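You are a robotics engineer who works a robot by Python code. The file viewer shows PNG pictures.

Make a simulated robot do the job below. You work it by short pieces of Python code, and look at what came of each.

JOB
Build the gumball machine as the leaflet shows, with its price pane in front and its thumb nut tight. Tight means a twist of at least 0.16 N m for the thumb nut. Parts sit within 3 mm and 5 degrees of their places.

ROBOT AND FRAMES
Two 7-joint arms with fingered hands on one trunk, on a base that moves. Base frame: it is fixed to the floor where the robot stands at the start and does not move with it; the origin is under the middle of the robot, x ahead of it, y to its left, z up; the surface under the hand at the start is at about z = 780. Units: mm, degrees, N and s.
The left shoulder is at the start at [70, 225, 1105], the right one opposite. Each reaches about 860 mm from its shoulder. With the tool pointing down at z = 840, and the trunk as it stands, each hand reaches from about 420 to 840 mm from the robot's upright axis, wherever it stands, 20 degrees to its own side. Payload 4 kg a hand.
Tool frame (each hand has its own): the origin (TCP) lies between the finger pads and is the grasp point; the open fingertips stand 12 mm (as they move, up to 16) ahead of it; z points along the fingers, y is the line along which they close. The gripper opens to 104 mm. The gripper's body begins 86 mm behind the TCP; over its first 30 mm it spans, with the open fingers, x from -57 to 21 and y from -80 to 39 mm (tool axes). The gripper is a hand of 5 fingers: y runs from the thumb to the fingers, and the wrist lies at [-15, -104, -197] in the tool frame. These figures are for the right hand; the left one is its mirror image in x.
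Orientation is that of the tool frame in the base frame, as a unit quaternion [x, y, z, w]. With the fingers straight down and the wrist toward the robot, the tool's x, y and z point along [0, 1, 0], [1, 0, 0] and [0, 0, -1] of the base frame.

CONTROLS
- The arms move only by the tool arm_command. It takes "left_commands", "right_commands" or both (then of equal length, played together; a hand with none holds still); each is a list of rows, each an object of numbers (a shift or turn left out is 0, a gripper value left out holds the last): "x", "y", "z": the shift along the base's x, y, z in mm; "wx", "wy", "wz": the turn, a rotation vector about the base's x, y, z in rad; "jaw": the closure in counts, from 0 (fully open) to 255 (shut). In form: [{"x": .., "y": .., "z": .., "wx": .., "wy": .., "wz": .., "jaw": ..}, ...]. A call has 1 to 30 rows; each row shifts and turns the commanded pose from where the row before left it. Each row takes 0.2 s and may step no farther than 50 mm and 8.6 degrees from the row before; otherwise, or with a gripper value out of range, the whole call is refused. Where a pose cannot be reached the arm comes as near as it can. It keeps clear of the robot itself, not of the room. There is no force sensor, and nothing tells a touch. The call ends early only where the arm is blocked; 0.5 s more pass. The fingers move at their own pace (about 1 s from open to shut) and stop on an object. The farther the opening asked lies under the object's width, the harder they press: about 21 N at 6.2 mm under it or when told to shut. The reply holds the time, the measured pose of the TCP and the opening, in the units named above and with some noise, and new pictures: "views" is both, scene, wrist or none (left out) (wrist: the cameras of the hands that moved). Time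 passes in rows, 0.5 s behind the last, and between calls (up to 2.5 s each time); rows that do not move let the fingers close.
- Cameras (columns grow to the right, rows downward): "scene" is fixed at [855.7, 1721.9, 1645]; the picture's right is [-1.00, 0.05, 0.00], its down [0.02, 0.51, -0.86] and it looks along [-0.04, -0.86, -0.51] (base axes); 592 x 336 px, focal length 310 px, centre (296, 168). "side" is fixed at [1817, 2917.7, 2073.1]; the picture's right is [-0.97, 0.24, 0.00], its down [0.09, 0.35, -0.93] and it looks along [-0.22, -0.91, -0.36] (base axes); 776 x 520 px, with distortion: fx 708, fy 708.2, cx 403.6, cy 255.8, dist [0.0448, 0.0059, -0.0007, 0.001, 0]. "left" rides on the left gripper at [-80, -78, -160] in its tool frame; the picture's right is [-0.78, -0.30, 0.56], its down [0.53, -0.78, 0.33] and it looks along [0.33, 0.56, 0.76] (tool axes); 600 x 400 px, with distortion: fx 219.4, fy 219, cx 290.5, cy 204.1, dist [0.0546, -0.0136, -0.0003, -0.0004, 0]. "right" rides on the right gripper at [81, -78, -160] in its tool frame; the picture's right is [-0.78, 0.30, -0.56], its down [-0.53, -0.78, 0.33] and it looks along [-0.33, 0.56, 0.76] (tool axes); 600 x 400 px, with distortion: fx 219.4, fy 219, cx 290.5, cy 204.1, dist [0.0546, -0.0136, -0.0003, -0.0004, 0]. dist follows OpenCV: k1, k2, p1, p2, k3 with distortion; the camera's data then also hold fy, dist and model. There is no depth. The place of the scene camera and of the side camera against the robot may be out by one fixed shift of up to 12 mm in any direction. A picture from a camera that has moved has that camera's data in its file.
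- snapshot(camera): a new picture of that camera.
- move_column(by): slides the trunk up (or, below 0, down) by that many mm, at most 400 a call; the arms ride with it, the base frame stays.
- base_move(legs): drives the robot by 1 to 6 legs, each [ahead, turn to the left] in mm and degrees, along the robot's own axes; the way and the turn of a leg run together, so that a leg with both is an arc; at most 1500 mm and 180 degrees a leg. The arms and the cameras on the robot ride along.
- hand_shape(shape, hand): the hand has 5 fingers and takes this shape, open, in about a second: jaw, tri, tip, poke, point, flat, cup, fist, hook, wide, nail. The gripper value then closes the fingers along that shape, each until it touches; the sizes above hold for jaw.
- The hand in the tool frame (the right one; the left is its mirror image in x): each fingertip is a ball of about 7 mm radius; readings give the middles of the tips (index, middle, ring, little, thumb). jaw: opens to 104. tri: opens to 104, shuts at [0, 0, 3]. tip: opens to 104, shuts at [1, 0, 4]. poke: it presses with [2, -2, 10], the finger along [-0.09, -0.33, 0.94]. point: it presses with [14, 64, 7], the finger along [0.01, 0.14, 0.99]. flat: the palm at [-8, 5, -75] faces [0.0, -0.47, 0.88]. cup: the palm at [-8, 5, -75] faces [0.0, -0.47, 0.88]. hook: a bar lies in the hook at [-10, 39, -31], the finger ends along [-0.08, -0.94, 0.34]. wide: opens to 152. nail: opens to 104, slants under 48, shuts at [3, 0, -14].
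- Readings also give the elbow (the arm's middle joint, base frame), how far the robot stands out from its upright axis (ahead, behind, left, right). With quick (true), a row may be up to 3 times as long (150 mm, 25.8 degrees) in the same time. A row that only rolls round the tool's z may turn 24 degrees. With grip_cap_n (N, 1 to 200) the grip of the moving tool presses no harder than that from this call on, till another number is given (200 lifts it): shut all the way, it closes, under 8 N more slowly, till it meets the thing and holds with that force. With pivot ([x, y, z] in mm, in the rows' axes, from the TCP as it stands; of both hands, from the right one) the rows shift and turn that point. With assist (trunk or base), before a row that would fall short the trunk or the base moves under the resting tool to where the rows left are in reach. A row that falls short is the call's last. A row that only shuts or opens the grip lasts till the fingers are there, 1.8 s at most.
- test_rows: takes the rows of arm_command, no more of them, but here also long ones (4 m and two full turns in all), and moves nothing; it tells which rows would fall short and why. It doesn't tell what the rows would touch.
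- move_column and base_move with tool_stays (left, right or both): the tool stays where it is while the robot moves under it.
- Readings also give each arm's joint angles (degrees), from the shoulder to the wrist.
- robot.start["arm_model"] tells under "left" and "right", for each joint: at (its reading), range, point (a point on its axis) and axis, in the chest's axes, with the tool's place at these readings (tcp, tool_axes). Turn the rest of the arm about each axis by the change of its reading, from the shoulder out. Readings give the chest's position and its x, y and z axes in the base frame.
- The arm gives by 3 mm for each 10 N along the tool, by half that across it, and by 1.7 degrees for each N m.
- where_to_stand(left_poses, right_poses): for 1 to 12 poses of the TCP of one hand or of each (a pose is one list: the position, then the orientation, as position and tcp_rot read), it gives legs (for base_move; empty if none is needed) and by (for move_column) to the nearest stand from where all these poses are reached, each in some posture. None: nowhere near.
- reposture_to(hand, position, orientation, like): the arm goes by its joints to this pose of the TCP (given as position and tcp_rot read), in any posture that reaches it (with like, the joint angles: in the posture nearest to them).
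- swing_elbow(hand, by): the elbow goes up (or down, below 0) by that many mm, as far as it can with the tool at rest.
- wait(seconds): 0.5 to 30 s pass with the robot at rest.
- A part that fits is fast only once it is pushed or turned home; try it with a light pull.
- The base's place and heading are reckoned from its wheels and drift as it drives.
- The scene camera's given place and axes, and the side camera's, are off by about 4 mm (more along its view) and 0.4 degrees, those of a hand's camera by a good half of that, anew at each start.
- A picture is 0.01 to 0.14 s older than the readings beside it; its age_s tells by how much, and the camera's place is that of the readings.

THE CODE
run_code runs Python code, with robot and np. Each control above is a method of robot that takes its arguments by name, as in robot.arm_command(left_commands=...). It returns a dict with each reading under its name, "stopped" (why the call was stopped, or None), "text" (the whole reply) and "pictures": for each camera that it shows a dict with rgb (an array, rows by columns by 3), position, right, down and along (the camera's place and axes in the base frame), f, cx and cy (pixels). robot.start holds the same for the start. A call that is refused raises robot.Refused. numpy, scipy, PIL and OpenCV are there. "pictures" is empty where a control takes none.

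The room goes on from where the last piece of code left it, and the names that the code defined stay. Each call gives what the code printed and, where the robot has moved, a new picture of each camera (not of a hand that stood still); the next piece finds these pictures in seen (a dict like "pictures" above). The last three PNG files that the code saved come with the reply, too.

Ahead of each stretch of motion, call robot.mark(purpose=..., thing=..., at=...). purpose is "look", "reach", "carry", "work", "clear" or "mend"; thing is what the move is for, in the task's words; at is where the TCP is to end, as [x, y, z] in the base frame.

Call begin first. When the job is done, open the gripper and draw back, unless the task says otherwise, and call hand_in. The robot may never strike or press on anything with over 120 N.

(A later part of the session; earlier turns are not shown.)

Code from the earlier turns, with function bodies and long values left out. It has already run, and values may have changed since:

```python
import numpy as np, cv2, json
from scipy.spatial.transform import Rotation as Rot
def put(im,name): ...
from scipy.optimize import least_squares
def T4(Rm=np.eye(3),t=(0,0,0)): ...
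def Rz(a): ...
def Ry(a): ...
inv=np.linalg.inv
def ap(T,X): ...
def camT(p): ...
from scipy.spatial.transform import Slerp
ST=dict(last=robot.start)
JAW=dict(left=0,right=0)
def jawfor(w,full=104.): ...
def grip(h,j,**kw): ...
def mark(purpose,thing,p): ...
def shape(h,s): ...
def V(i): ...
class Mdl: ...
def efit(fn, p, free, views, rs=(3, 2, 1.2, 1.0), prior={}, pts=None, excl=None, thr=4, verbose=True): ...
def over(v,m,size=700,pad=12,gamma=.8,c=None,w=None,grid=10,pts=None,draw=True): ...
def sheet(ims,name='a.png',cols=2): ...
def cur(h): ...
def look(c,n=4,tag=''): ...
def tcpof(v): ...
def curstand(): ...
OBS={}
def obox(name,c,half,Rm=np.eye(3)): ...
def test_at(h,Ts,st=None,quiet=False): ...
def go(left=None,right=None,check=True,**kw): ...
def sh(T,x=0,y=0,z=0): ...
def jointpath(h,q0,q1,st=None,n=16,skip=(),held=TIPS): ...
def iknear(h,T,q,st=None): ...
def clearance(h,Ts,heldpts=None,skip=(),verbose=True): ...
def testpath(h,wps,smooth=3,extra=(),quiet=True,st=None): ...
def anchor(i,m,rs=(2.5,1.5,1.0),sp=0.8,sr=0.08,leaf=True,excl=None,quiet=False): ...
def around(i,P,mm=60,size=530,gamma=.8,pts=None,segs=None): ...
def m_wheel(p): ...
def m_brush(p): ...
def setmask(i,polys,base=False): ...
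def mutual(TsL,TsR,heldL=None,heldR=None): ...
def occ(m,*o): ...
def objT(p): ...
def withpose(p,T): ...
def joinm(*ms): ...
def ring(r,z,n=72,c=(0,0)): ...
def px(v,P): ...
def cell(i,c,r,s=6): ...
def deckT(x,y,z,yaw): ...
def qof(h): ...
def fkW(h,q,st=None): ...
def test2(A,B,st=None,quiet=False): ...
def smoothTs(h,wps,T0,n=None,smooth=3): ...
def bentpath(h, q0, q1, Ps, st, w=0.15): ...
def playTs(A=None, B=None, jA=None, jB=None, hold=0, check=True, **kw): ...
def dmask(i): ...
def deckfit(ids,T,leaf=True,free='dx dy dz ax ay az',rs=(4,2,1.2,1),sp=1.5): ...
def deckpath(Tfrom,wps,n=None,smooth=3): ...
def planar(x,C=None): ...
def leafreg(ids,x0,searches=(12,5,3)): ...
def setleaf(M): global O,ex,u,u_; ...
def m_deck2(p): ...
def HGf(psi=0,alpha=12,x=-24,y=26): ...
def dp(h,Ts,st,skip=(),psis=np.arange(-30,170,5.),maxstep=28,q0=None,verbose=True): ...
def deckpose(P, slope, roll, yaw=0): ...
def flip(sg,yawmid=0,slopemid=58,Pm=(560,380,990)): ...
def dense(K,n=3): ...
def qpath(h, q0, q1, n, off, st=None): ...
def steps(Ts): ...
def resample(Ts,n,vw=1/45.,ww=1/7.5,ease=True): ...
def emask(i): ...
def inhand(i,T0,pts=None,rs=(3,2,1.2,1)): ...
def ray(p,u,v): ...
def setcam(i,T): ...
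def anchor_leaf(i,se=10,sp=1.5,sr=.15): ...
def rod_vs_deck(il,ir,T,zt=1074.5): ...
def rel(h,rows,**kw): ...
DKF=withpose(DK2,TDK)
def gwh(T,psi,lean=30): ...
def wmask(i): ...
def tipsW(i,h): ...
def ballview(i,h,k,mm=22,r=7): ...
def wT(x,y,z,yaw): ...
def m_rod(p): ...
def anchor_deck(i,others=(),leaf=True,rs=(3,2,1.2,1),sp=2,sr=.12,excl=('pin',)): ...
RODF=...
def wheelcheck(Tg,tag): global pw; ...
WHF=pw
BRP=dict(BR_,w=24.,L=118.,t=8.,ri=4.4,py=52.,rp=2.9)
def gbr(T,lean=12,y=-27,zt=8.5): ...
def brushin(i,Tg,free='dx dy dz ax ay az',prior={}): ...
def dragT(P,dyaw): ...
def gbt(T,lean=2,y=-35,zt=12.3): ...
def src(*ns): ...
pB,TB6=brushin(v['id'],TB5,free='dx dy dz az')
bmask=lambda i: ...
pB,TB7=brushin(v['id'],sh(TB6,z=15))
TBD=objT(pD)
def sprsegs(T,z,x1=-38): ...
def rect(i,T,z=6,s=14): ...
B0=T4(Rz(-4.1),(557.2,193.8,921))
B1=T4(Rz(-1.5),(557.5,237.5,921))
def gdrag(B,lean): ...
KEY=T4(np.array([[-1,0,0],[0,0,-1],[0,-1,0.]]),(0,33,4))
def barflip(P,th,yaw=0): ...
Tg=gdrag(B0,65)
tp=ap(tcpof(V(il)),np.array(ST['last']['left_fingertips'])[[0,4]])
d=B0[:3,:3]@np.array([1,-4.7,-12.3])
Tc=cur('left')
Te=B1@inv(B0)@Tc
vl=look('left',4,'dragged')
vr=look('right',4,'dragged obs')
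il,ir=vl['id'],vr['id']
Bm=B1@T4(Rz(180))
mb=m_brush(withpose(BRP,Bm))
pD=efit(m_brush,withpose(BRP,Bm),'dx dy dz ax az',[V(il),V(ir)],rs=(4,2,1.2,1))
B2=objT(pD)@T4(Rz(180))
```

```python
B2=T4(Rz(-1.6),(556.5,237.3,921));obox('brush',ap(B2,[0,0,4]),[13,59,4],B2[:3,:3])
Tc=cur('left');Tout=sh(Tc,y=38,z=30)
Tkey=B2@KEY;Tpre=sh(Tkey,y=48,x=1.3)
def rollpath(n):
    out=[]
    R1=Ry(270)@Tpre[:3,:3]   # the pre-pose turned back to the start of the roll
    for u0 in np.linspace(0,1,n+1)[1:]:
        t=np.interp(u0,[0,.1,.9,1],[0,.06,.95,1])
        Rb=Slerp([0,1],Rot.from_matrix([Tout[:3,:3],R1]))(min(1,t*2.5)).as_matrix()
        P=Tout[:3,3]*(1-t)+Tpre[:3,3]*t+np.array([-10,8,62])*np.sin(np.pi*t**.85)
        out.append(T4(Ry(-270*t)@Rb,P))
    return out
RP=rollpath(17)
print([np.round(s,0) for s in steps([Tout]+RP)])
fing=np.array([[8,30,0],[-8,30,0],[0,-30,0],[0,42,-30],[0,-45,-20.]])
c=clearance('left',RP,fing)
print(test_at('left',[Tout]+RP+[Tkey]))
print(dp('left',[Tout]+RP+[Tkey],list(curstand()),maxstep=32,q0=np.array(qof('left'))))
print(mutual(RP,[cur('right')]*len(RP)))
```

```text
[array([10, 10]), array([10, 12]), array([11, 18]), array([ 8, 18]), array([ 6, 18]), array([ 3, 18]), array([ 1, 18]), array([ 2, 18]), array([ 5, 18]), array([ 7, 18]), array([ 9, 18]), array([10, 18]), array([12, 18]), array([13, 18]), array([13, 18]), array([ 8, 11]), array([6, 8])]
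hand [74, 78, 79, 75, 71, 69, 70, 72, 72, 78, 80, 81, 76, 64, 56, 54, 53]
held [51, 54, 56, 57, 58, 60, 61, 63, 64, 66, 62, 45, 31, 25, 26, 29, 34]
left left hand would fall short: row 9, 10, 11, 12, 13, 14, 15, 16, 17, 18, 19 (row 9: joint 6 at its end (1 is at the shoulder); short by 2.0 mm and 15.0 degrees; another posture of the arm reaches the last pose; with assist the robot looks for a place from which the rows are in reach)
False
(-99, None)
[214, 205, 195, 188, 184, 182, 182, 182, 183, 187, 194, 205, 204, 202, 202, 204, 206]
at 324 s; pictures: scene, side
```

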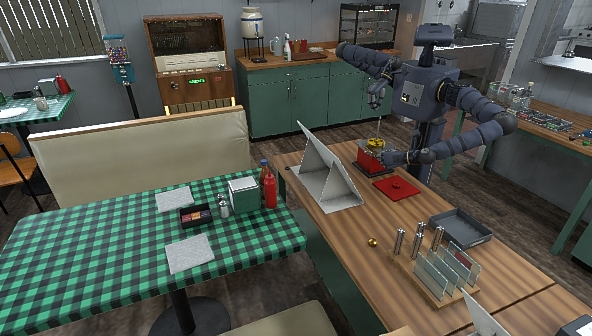

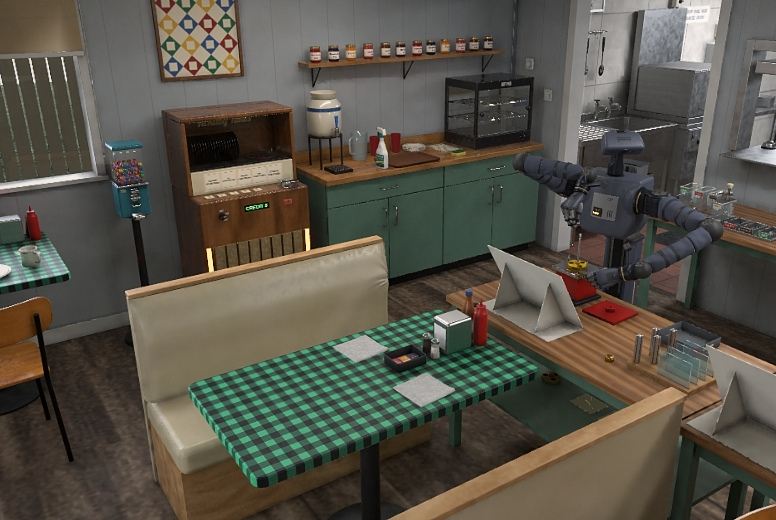

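```python
st=list(curstand())
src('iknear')
q0=iknear('left',Tout,np.array(qof('left')));q1=iknear('left',Tpre,np.array([78,54,-94,85,-41,67,-91]))
print(q0,q1)
print(jointpath('left',q0,q1))
def qpathP(h,q0,q1,n,Pf,Tend=None,st=None,ease=([0,.1,.9,1],[0,.06,.95,1])):
    # joint interpolation of the wrist; shoulder and elbow bend so that the TCP follows Pf(t)
    out=[];qs=[];st=curstand() if st is None else st
    for u0 in np.linspace(0,1,n+1)[1:]:
        t=np.interp(u0,*ease);qn=np.array(q0)*(1-t)+np.array(q1)*t;P=Pf(t)
        so=least_squares(lambda x:np.r_[fkW(h,np.r_[x,qn[4:]],st)[:3,3]-P,.15*(x-qn[:4])],qn[:4]);q=np.r_[so.x,qn[4:]];T=fkW(h,q,st);T[:3,3]=P;out.append(T);qs.append(q)
    if Tend is not None: out[-1]=Tend
    return out,qs
RP,qs=qpathP('left',q0,q1,16,lambda t:Tout[:3,3]*(1-t)+Tpre[:3,3]*t+np.array([25,10,45])*np.sin(np.pi*t**.9),Tpre)
print([np.round(s,0).tolist() for s in steps([Tout]+RP)]);print(np.round(qs).astype(int).tolist())
c=clearance('left',RP,fing)
print(test_at('left',[Tout]+RP+[Tkey]))
print(mutual(RP,[cur('right')]*len(RP)))
```

```text
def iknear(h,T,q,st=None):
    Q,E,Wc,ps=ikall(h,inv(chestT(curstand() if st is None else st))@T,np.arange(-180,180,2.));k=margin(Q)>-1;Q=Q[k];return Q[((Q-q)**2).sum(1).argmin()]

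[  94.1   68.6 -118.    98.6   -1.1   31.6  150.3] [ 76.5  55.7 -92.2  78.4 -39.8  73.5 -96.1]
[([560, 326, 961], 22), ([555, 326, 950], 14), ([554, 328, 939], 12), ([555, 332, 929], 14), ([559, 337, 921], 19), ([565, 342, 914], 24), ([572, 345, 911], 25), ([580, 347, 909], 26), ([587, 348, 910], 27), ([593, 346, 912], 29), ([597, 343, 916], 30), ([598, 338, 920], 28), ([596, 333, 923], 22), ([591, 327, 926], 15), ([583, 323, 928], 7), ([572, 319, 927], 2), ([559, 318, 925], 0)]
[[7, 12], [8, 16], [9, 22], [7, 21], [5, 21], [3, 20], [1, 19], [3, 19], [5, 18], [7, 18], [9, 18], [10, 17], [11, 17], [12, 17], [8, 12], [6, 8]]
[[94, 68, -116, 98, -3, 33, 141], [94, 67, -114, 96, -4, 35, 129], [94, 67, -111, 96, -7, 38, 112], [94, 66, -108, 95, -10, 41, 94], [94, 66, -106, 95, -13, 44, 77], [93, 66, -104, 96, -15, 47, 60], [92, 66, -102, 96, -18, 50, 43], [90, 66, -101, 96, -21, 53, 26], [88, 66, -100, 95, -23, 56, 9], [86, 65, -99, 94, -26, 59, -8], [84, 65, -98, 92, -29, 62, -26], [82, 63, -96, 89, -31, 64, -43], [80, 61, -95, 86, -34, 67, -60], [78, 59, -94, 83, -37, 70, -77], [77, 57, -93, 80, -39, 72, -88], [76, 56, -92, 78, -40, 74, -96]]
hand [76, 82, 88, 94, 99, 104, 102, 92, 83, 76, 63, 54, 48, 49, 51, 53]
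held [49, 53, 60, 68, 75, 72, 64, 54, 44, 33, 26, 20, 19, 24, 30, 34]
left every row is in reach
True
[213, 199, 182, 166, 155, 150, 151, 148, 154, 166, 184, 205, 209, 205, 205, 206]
at 324 s; pictures: scene, side
```

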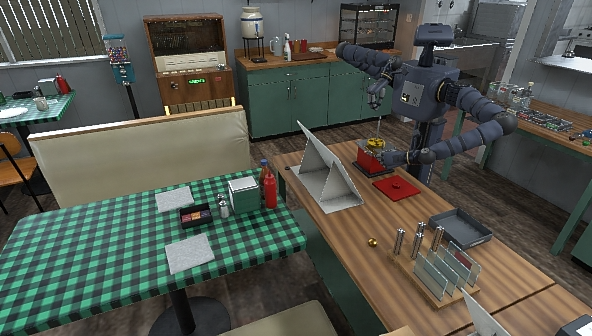

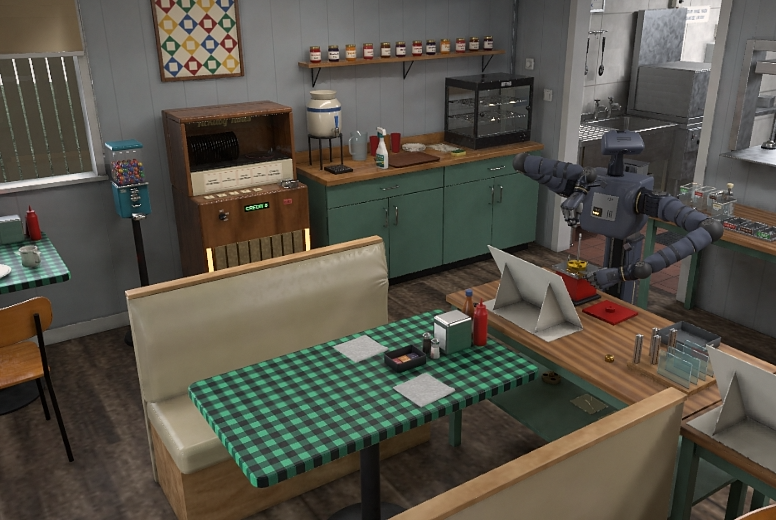

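```python
mark('mend','brush bar',Tpre)
rel('left',[(0,0,0,jawfor(44))])
go(left=[(sh(Tc,y=14,z=14),12,jawfor(50)),(Tout,18,jawfor(60))],quiet=True)
shape('left','tri')
q0=np.array(qof('left'));T0_=cur('left')
RP,qs=qpathP('left',q0,q1,18,lambda t:T0_[:3,3]*(1-t)+Tpre[:3,3]*t+np.array([25,14,45])*np.sin(np.pi*t**.9),Tpre)
c=clearance('left',RP,fing);assert c.min()>12
js=np.interp(np.arange(1,19),[0,5,18],[0,jawfor(40),jawfor(40)])
playTs(A=RP,jA=js,hold=2,quick=True)
print(ST['last']['left_fingertips'])
vl=look('left',4,'key pre');vr=look('right',4,'key pre obs');il,ir=vl['id'],vr['id'];setcam(ir,camT(V(163)))
put(np.vstack([vl['rgb'],vr['rgb']]),'a.png')
```

```text
left W [559.7 287.7 930.8] ypr [ -1.4  -0.2 -65. ] w 44.1 q [87.9, 65.1, -116.0, 101.3, 4.7, 24.9, 142.3] elbow [ 203.3  576.7 1141.1]
left tri 93.8 [[-8.4, 58.2, 3.0], [8.8, 53.7, 4.8], [24.8, -7.0, -55.5], [36.3, -7.7, -62.3], [0.0, -58.3, 2.4]]
hand [77, 84, 89, 94, 100, 105, 108, 103, 95, 87, 81, 69, 59, 52, 49, 50, 52, 53]
held [51, 54, 60, 68, 75, 76, 71, 64, 56, 47, 38, 31, 26, 20, 21, 26, 30, 34]
left W [561.1 317.9 924.2] ypr [ 88.8 -89.8  -0. ] w 40.0 q [67.8, 55.2, -78.9, 78.7, -47.0, 76.4, -91.8] elbow [ 247.7  554.  1086.8]
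   err [ 2.4 -0.4 -0.8] [ 0.2 -0.   0.4]
[[-8.7, 27.1, 4.3], [9.5, 27.5, 4.2], [24.8, -6.7, -54.9], [36.3, -7.7, -62.3], [0.1, -27.1, 3.3]]
view 169 left key pre
view 170 right key pre obs
at 333 s; pictures: scene, left, side, a.png
```

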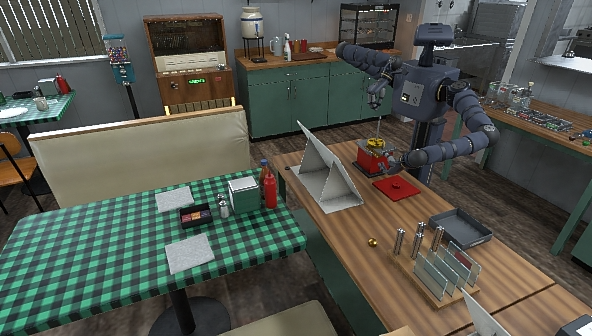

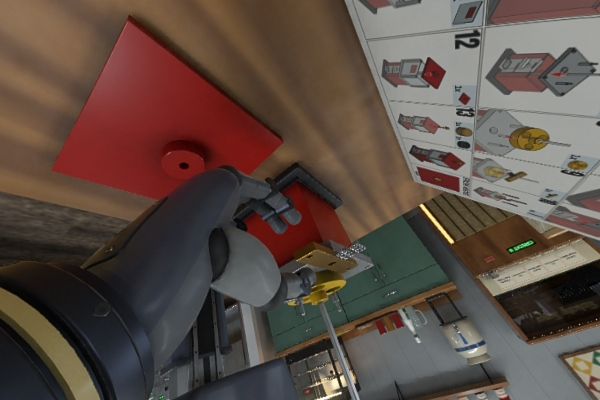

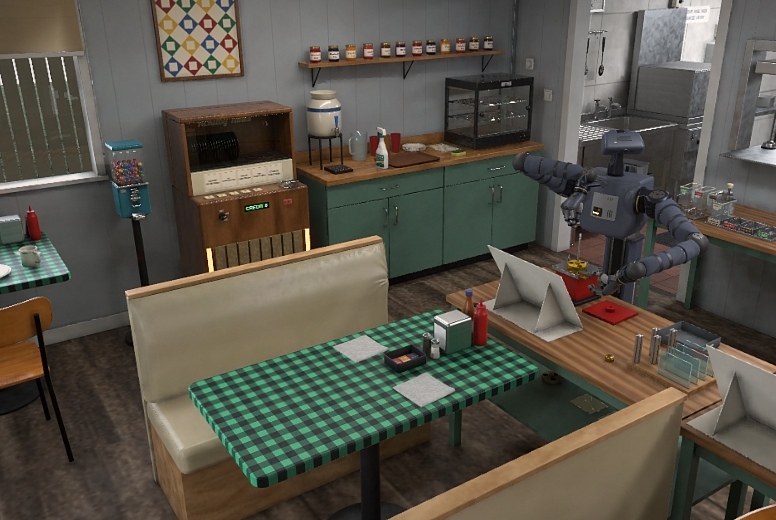

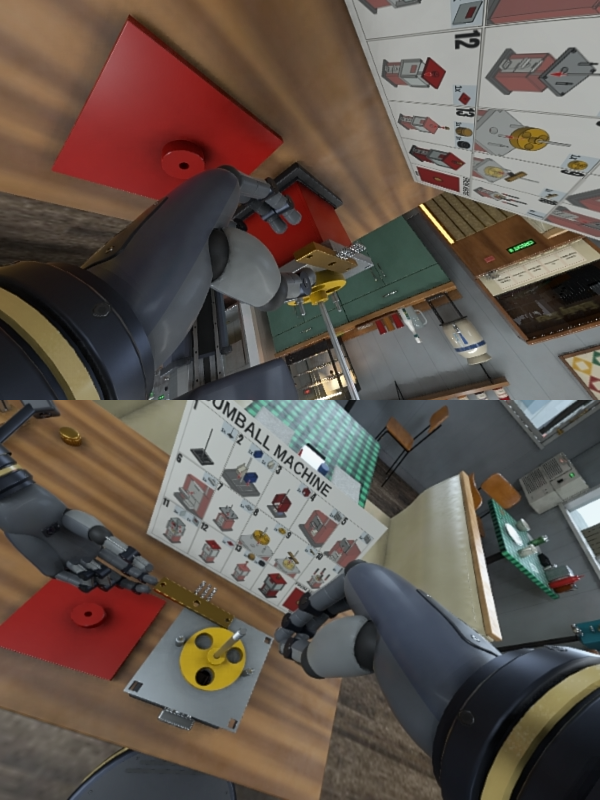

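```python
setmask(ir,[[(100,150),(160,160),(160,200),(100,200)]],base=True)
Bm=B2@T4(Rz(180))
pD=efit(m_brush,withpose(BRP,Bm),'dx dy az',[V(ir)],rs=(2,1.2,1));print(objT(pD)[:3,3])
mb=m_brush(withpose(BRP,Bm))
setmask(il,[[(275,270),(312,270),(312,306),(275,306)]],base=True)
anchor(il,[occ(m_deck2(DKF),m_rod(RODF),mb,m_wheel(WHF)),mb,occ(m_rod(RODF),m_deck2(DKF))],rs=(4,2.5,1.5,1),sp=2.5,sr=.15,leaf=True,excl=['pin','sock','hole','big'])
print('true-read',tcpof(V(il))[:3,3]-cur('left')[:3,3])
tp=ap(tcpof(V(il)),np.array(ST['last']['left_fingertips'])[[0,1,4]]);print(ap(inv(B2),tp))
sheet([over(V(il),mb,size=760,pad=30,pts=tp),around(ir,[560,290,925],70,size=760,pts=tp)])
```

```text
dx=0.41(0.11) dy=0.93(0.15) az=0.39(0.20)
   n/medres: [(170, 73, 0.2)]
[556.9 238.2 921. ]
anchor 169 n [42, 75, 39] 216 shift W [-0.34, -0.35, 0.46] rot [-0.13, -0.14, -0.24] med 0.03
true-read [-0.8 -0.2  0.7]
[[ 10.2  76.3 -23.2]
 [ -8.   76.3 -23.5]
 [  1.6  77.   31.1]]
at 333 s; pictures: a.png
```

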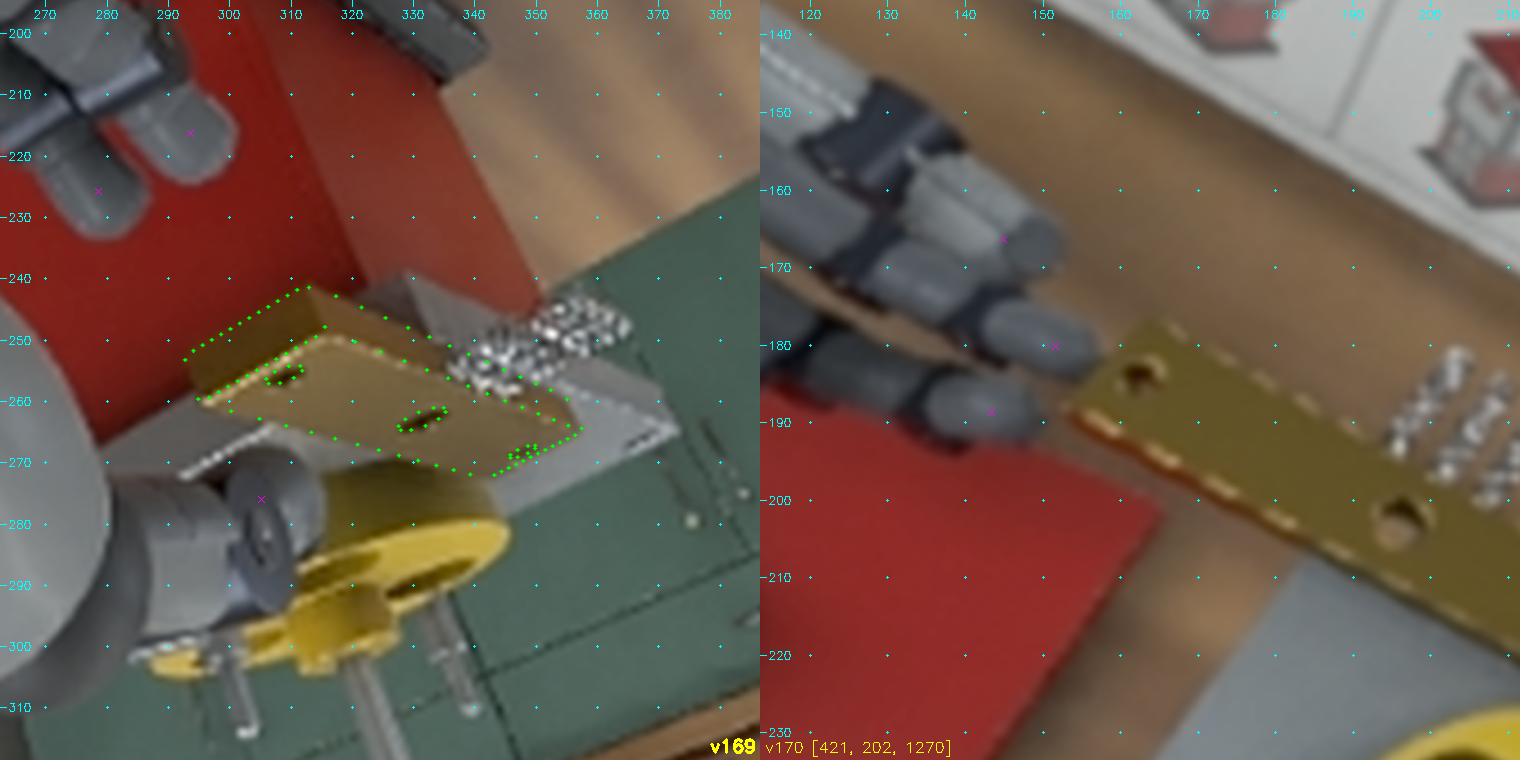

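```python
Tc=cur('left');d=B2[:3,:3]@np.array([-1.1,-48,0.1]);Tk=sh(Tc,*d)
mark('mend','brush bar',Tk)
go(left=[(sh(Tc,*(d*[1,.4,1])),14,jawfor(34)),(Tk,12,jawfor(24))],hold=1)
grip('left',255,grip_cap_n=16)
rel('left',[(0,0,0),(0,0,3),(0,0,5),(0,0,5)]);print(ST['last']['left_fingertips'])
vl=look('left',4,'key lifted');vr=look('right',4,'key lifted obs');il,ir=vl['id'],vr['id'];setcam(ir,camT(V(163)))
setmask(ir,[[(100,140),(192,165),(192,200),(160,215),(100,215)]],base=True);setmask(il,[[(275,245),(315,245),(315,300),(275,300)]],base=True)
anchor(il,[occ(m_rod(RODF),m_deck2(DKF))],rs=(3,1.5,1),sp=2.5,sr=.15,leaf=True)
pD=efit(m_brush,withpose(BRP,sh(Bm,z=11)),'dx dy dz ax ay az',[V(il),V(ir)],rs=(4,2,1.2,1));B3=objT(pD)@T4(Rz(180));print(B3[:3,3],Rot.from_matrix(B3[:3,:3]).as_euler('ZYX',degrees=True))
tp=ap(tcpof(V(il)),np.array(ST['last']['left_fingertips'])[[0,1,4]]);print(ap(inv(B3),tp))
sheet([over(V(il),m_brush(pD),size=760,pad=30,pts=tp),over(V(ir),m_brush(pD),size=760,pad=30,pts=tp)])
```

```text
left W [559.  270.1 924.1] ypr [ 88.8 -89.8   0. ] w 22.3 q [67.2, 53.8, -79.2, 85.7, -49.2, 70.2, -85.8] elbow [ 251.7  552.7 1079.9]
   err [ 0.3  0.1 -0.2] [0. 0. 0.] rows 7
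left W [559.2 269.8 924.1] ypr [ 88.8 -89.8   0. ] w 3.7 q [67.2, 53.7, -79.2, 85.7, -49.3, 70.2, -85.8] elbow [ 251.7  552.7 1079.9]
   tips [[-8.1, 8.2, 3.8], [8.5, 9.8, 4.2], [25.0, -7.2, -59.8], [36.2, -6.8, -66.4], [0.9, -10.7, 3.1]]
left W [558.1 269.7 937.5] ypr [ 88.9 -89.7   0.2] w 3.2 q [68.3, 54.3, -78.7, 86.7, -49.2, 70.9, -84.2] elbow [ 251.9  554.9 1083.3]
[[-8.1, 8.2, 3.8], [8.5, 9.8, 4.2], [24.7, -4.7, -65.2], [36.6, -6.3, -71.1], [0.2, -8.7, 3.4]]
view 171 left key lifted
view 172 right key lifted obs
anchor 171 n [31] 189 shift W [0.03, -0.64, -0.34] rot [-0.07, -0.06, 0.02] med 0.02
dx=-0.41(0.19) dy=1.52(0.16) dz=1.80(0.15) ax=0.09(0.17) ay=1.64(0.66) az=-1.12(0.24)
   n/medres: [(171, 41, 0.15), (172, 53, 0.22)]
[556.1 238.8 933.8] [-2.7  1.6  0. ]
[[ 8.6 26.8 -4.6]
 [-7.9 26.  -6.6]
 [-0.1 27.  12.1]]
at 338 s; pictures: scene, left, side, a.png
```

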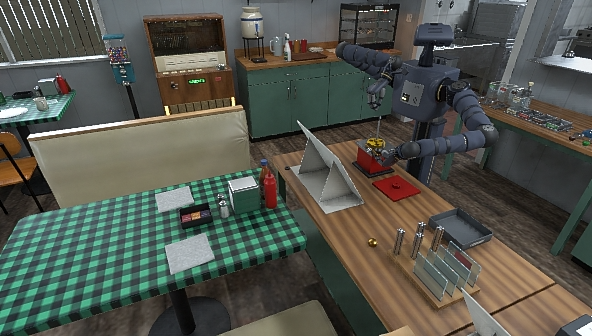

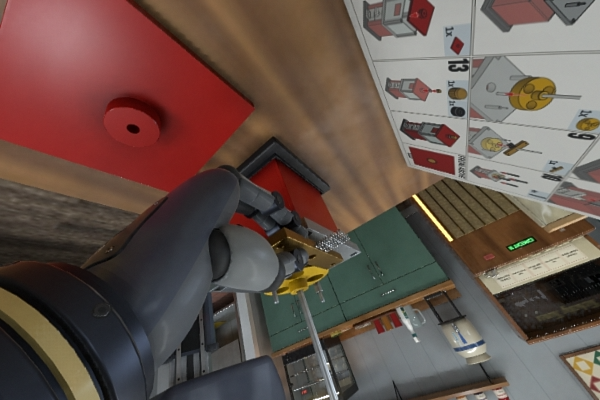

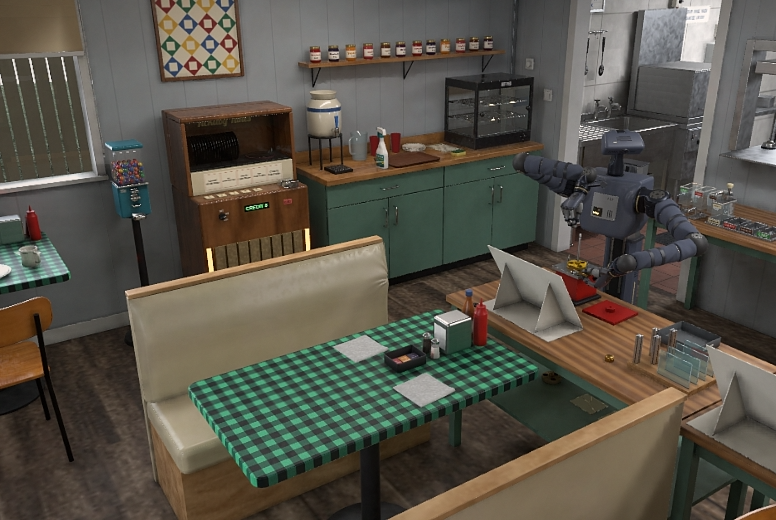

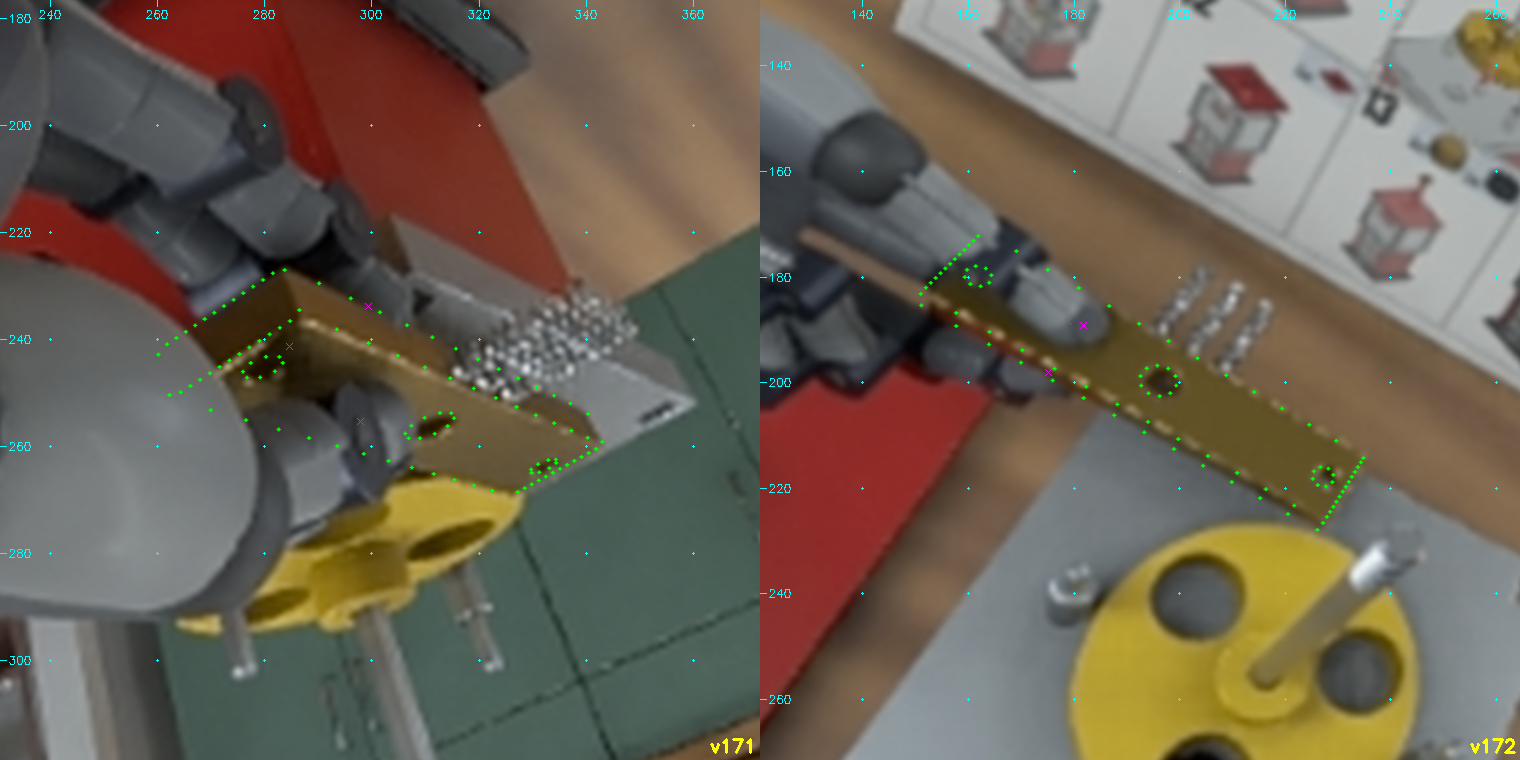

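```python
del OBS['brush']
HBL=inv(tcpof(V(il)))@B3
FL=T4(Ry(180),(0,0,8))          # B frame inside the right-way-up bar frame
def Lfor(Tbar): return Tbar@FL@inv(HBL)
TH=T4(t=(RODF['x'],RODF['y'],RODF['z']+13))
Lh=Lfor(TH);print(Lh[:3,3])
q0=np.array(qof('left'));q1=iknear('left',Lh,np.array([62,52,-72,95,-15,70,100]));print(q1)
T0_=cur('left')
from scipy.interpolate import PchipInterpolator as PC
Pk=PC([0,.15,.4,.7,.88,1],np.array([T0_[:3,3],T0_[:3,3]+[4,6,32],[575,280,1020],[565,255,1082],[522,222,1104],Lh[:3,3]]))
N=29
# rotation lags at the start and is done a little before the end
def flippath(N):
    out=[];qs=[]
    for u0 in np.linspace(0,1,N+1)[1:]:
        t=np.interp(u0,[0,.04,.1,.9,.97,1],[0,.005,.05,.97,.999,1]);qn=q0*(1-t)+q1*t;P=Pk(u0)
        so=least_squares(lambda x:np.r_[fkW('left',np.r_[x,qn[4:]])[:3,3]-P,.15*(x-qn[:4])],qn[:4]);q=np.r_[so.x,qn[4:]];T=fkW('left',q);T[:3,3]=P;out.append(T);qs.append(q)
    out[-1]=Lh;return out,qs
FP,qs=flippath(N)
hpL=ap(HBL,np.array([[x,y,z] for x in(-12,12) for y in(-59,-30,0,30,59) for z in(0,8)]+[[40,-11,4],[40,11,4]]))
print([np.round(s,0).astype(int).tolist() for s in steps([T0_]+FP)])
c=clearance('left',FP,hpL)
Rw=gbt(sh(TH,z=48,y=-22),lean=12,y=-30,zt=5)
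RPth=smoothTs('right',[(Rw,10,0)],cur('right'),n=10)[1:];RPth+= [Rw]*(N-len(RPth))
print(mutual(FP,RPth,hpL));print(test2(FP,RPth))
print([np.round(np.degrees(np.arcsin(T[2,2]))) for T in FP])
```

```text
[ 495.3  205.2 1093.1]
[ 42.3  46.7 -52.8  95.4   8.6  71.   75. ]
[[8, 1], [8, 4], [8, 5], [7, 8], [7, 7], [7, 7], [7, 7], [7, 7], [7, 7], [7, 7], [7, 7], [7, 7], [7, 7], [8, 7], [8, 7], [8, 7], [8, 7], [8, 8], [8, 8], [7, 8], [8, 8], [11, 8], [13, 8], [13, 9], [12, 9], [10, 9], [9, 5], [10, 4], [10, 2]]
hand [52, 54, 57, 60, 64, 68, 69, 73, 78, 84, 91, 96, 97, 99, 103, 108, 113, 116, 116, 114, 113, 111, 109, 96, 83, 73, 65, 59, 54]
held [12, 21, 31, 43, 50, 58, 64, 68, 71, 73, 75, 77, 80, 83, 88, 94, 98, 95, 85, 76, 65, 50, 33, 16, 14, 22, 21, 18, 15]
[157, 152, 148, 145, 143, 144, 146, 149, 152, 153, 152, 151, 142, 133, 125, 118, 111, 107, 103, 98, 93, 87, 71, 55, 44, 36, 35, 37, 39]
every row is in reach
True
[np.float64(-0.0), np.float64(1.0), np.float64(3.0), np.float64(5.0), np.float64(6.0), np.float64(7.0), np.float64(8.0), np.float64(8.0), np.float64(7.0), np.float64(7.0), np.float64(6.0), np.float64(4.0), np.float64(3.0), np.float64(1.0), np.float64(-0.0), np.float64(-2.0), np.float64(-3.0), np.float64(-5.0), np.float64(-6.0), np.float64(-7.0), np.float64(-7.0), np.float64(-7.0), np.float64(-7.0), np.float64(-6.0), np.float64(-4.0), np.float64(-2.0), np.float64(-1.0), np.float64(-0.0), np.float64(0.0)]
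at 338 s; pictures: scene, side
```

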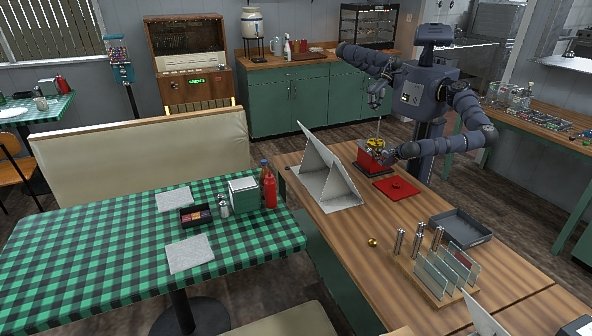

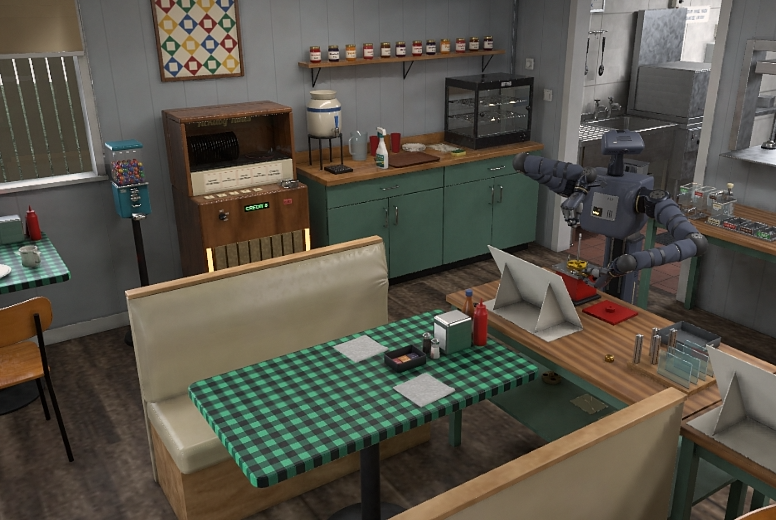

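```python
TH=T4(t=(RODF['x'],RODF['y'],RODF['z']+15));Lh=Lfor(TH)
Pk=PC([0,.15,.4,.65,.8,.92,1],np.array([T0_[:3,3],T0_[:3,3]+[4,6,36],[578,278,1030],[572,255,1092],[548,232,1106],[511,211,1102],Lh[:3,3]]))
def flippath(N):
    out=[];qs=[]
    for u0 in np.linspace(0,1,N+1)[1:]:
        t=np.interp(u0,[0,.035,.07,.5,.87,.93,1],[0,.015,.045,.57,.975,.999,1]);qn=q0*(1-t)+q1*t;P=Pk(u0)
        so=least_squares(lambda x:np.r_[fkW('left',np.r_[x,qn[4:]])[:3,3]-P,.15*(x-qn[:4])],qn[:4]);q=np.r_[so.x,qn[4:]];T=fkW('left',q);T[:3,3]=P;out.append(T);qs.append(q)
    out[-1]=Lh;return out,qs
FP,qs=flippath(30);FP=FP
hpL=ap(HBL,np.array([[x,y,z] for x in(-12,0,12) for y in np.linspace(-59,59,15) for z in(0,8)]+[[x,y,4] for x in(20,30,40) for y in(-11,0,11)]))
sp_=np.array(steps([T0_]+FP));print(sp_.max(0))
c=clearance('left',FP,hpL)
Rw=gbt(sh(TH,z=48,y=-22),lean=12,y=-30,zt=5)
RPth=smoothTs('right',[(Rw,10,0)],cur('right'),n=10)[1:];RPth+= [Rw]*(30-len(RPth))
mu=mutual(FP,RPth,hpL);print(mu)
assert c.min()>9 and min(mu)>25
mark('carry','brush bar',Lh)
playTs(A=FP,B=RPth,jA=[255]*30,jB=np.interp(np.arange(30),[0,8],[255,jawfor(46)]),**(dict(quick=True) if sp_[:,1].max()>8.5 else {}))
print(ST['last']['left_fingertips'],ST['last']['right_fingertips'])
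vl=look('left',4,'flip hover');vr=look('right',4,'flip hover obs');il,ir=vl['id'],vr['id']
put(np.vstack([vl['rgb'],vr['rgb']]),'a.png')
```

```text
[13  9]
hand [51, 54, 57, 61, 66, 67, 70, 74, 81, 89, 94, 97, 100, 105, 111, 118, 119, 117, 116, 115, 115, 114, 110, 99, 87, 75, 65, 59, 56, 54]
held [14, 24, 36, 45, 52, 60, 64, 68, 71, 75, 78, 81, 85, 91, 98, 106, 101, 92, 84, 75, 65, 52, 40, 29, 21, 23, 23, 21, 18, 15]
[155, 149, 145, 142, 141, 142, 145, 149, 152, 153, 153, 143, 134, 125, 118, 111, 106, 102, 96, 92, 89, 80, 66, 54, 44, 37, 35, 36, 37, 38]
left W [ 495.1  205.1 1094.7] ypr [-91.3  90.3   1.7] w 3.4 q [68.8, 52.5, -90.7, 95.5, 30.3, 77.3, 56.0] elbow [ 259.1  545.  1081. ]
   err [-0.2 -0.1 -0.4] [-0.2 -0.3  0.2]
right W [ 495.8  121.7 1143.8] ypr [ 0.2  0.1 11.6] w 46.1 q [121.1, 21.9, -84.1, 120.2, 85.3, -94.3, 114.2] elbow [ 491.1 -225.5 1320.1]
   err [ 0.3 -1.1  0.2] [-0.4 -0.1  0.2]
[[-8.1, 8.2, 3.8], [8.5, 9.8, 4.2], [25.1, -4.1, -66.1], [36.6, -6.3, -71.1], [0.4, -10.2, 2.6]] [[9.0, 29.8, 3.4], [-9.4, 30.6, 4.4], [-25.1, -7.2, -56.2], [-37.0, -8.8, -61.6], [-0.4, -30.9, 3.9]]
view 173 left flip hover
view 174 right flip hover obs
at 344 s; pictures: scene, right, left, side, a.png
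```

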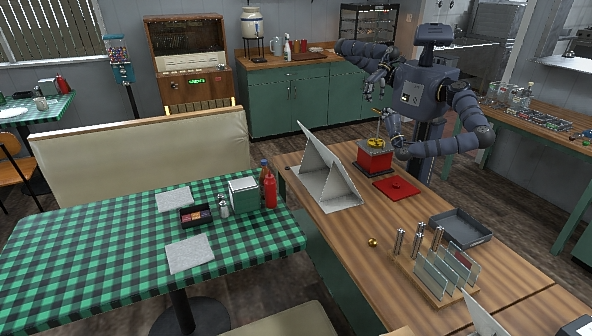

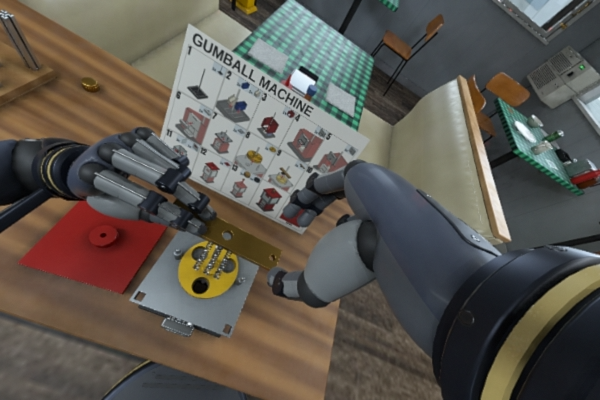

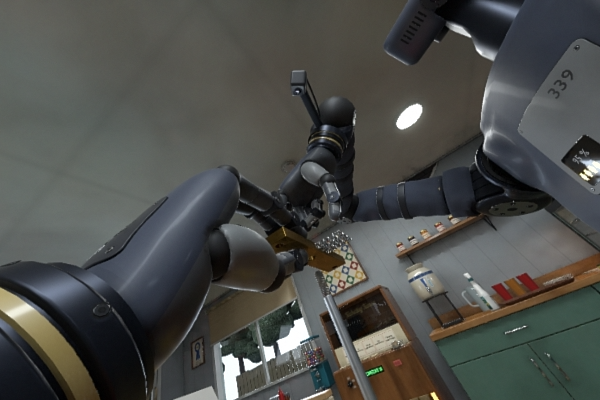

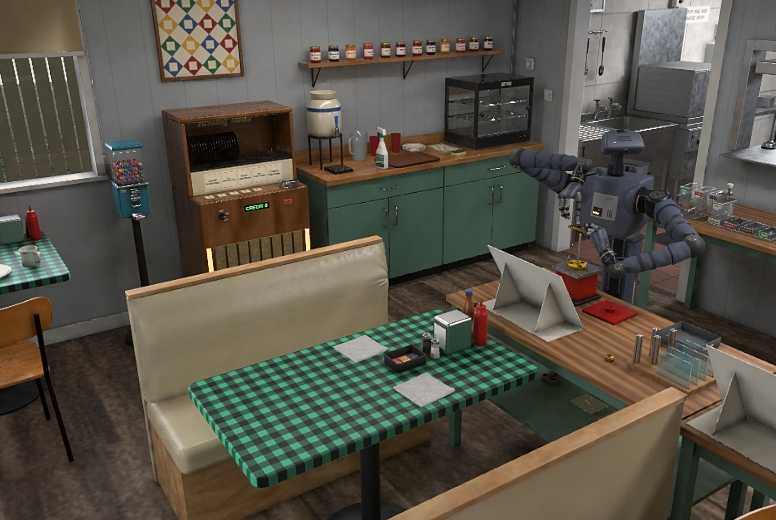

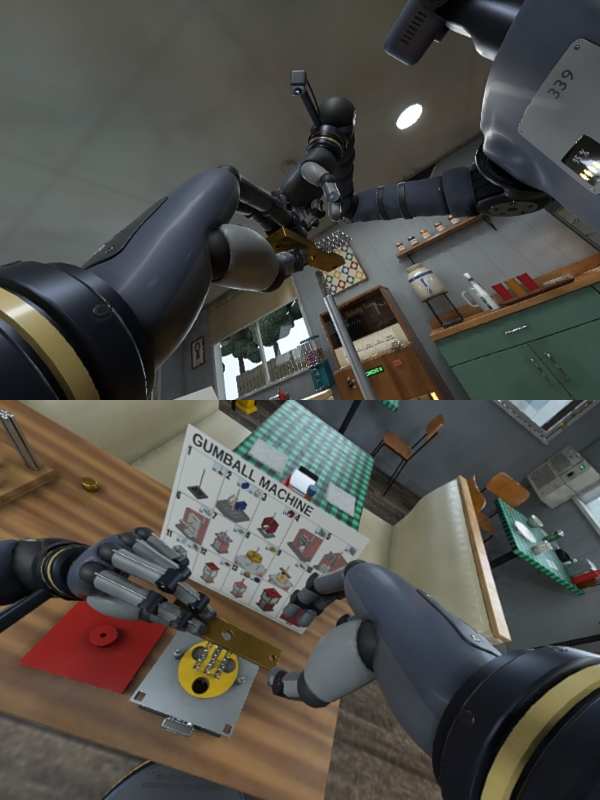

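```python
Tb=cur('left')@HBL@inv(FL)
mb=m_brush(withpose(BRP,Tb))
setmask(ir,[[(60,120),(190,140),(218,212),(205,240),(60,220)]],base=True)
anchor(ir,[occ(m_deck2(DKF),mb,m_wheel(WHF))],rs=(3,2,1.2,1),sp=2,sr=.12,leaf=True,excl=['pin','hole','big'])
sheet([over(V(il),joinm(mb,m_rod(RODF)),size=760,c=(320,275),w=130),over(V(ir),joinm(mb,m_rod(RODF)),size=760,c=(228,250),w=130)])
```

```text
anchor 174 n [91] 429 shift W [1.45, -0.59, -0.06] rot [-0.05, 0.08, -0.01] med 0.02
at 344 s; pictures: a.png
```

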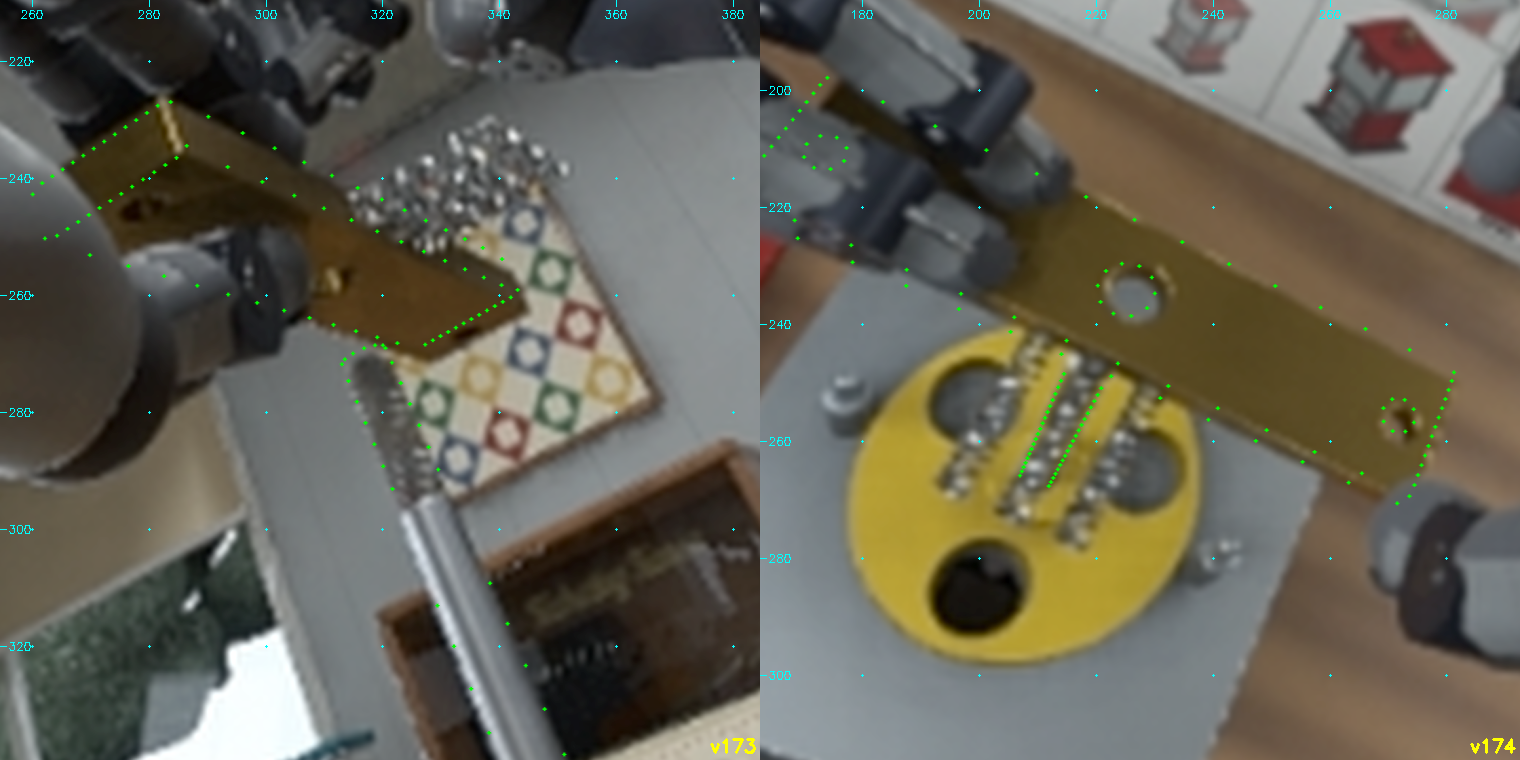

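```python
setmask(il,[[(275,245),(309,245),(309,270),(275,285)],[(312,228),(355,228),(355,254),(312,254)]],base=True)
setmask(ir,[[(60,120),(190,140),(218,212),(205,240),(60,220)],[(266,266),(300,266),(300,300),(266,300)],[(205,242),(235,250),(220,282),(190,272)]],base=True)
anchor(il,[m_rod(RODF)],rs=(2,1.2,1),sp=1.5,sr=.1,leaf=False,excl=['top'])
def m_brush2(p):
    m=m_brush(p);k=Mdl();k.T=objT(p);k.circ((0,0,0),p['ri'],10,tag='holeb');k.fin();return m
pD=efit(m_brush,withpose(BRP,Tb),'dx dy dz ax ay az',[V(il),V(ir)],rs=(4,2,1.2,1));Tb2=objT(pD);print(Tb2[:3,3],Rot.from_matrix(Tb2[:3,:3]).as_euler('ZYX',degrees=True))
print('rod - hole',np.array([RODF['x'],RODF['y'],RODF['z']])-Tb2[:3,3])
sheet([over(V(il),joinm(m_brush(pD),m_rod(RODF)),size=760,c=(315,265),w=100,pts=ap(Tb2,ring(4.7,0,12))),over(V(ir),m_brush(pD),size=760,c=(228,250),w=130)])
sheet([rect(i,T) for i,T in((157,TB6),(158,TB7),(ir,Tb2))],'b.png',cols=1)
```

```text
anchor 173 n [29] 0 shift W [-0.29, 0.31, -0.0] rot [-0.01, -0.02, -0.04] med 0.13
dx=0.65(0.14) dy=-1.03(0.13) dz=-0.85(0.17) ax=2.73(0.17) ay=-1.71(0.72) az=-1.22(0.19)
   n/medres: [(173, 27, 0.15), (174, 47, 0.27)]
[ 496.1  173.7 1089.4] [-1.  -2.   2.6]
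rod - hole [ -0.6   1.1 -13.8]
at 344 s; pictures: a.png, b.png
```

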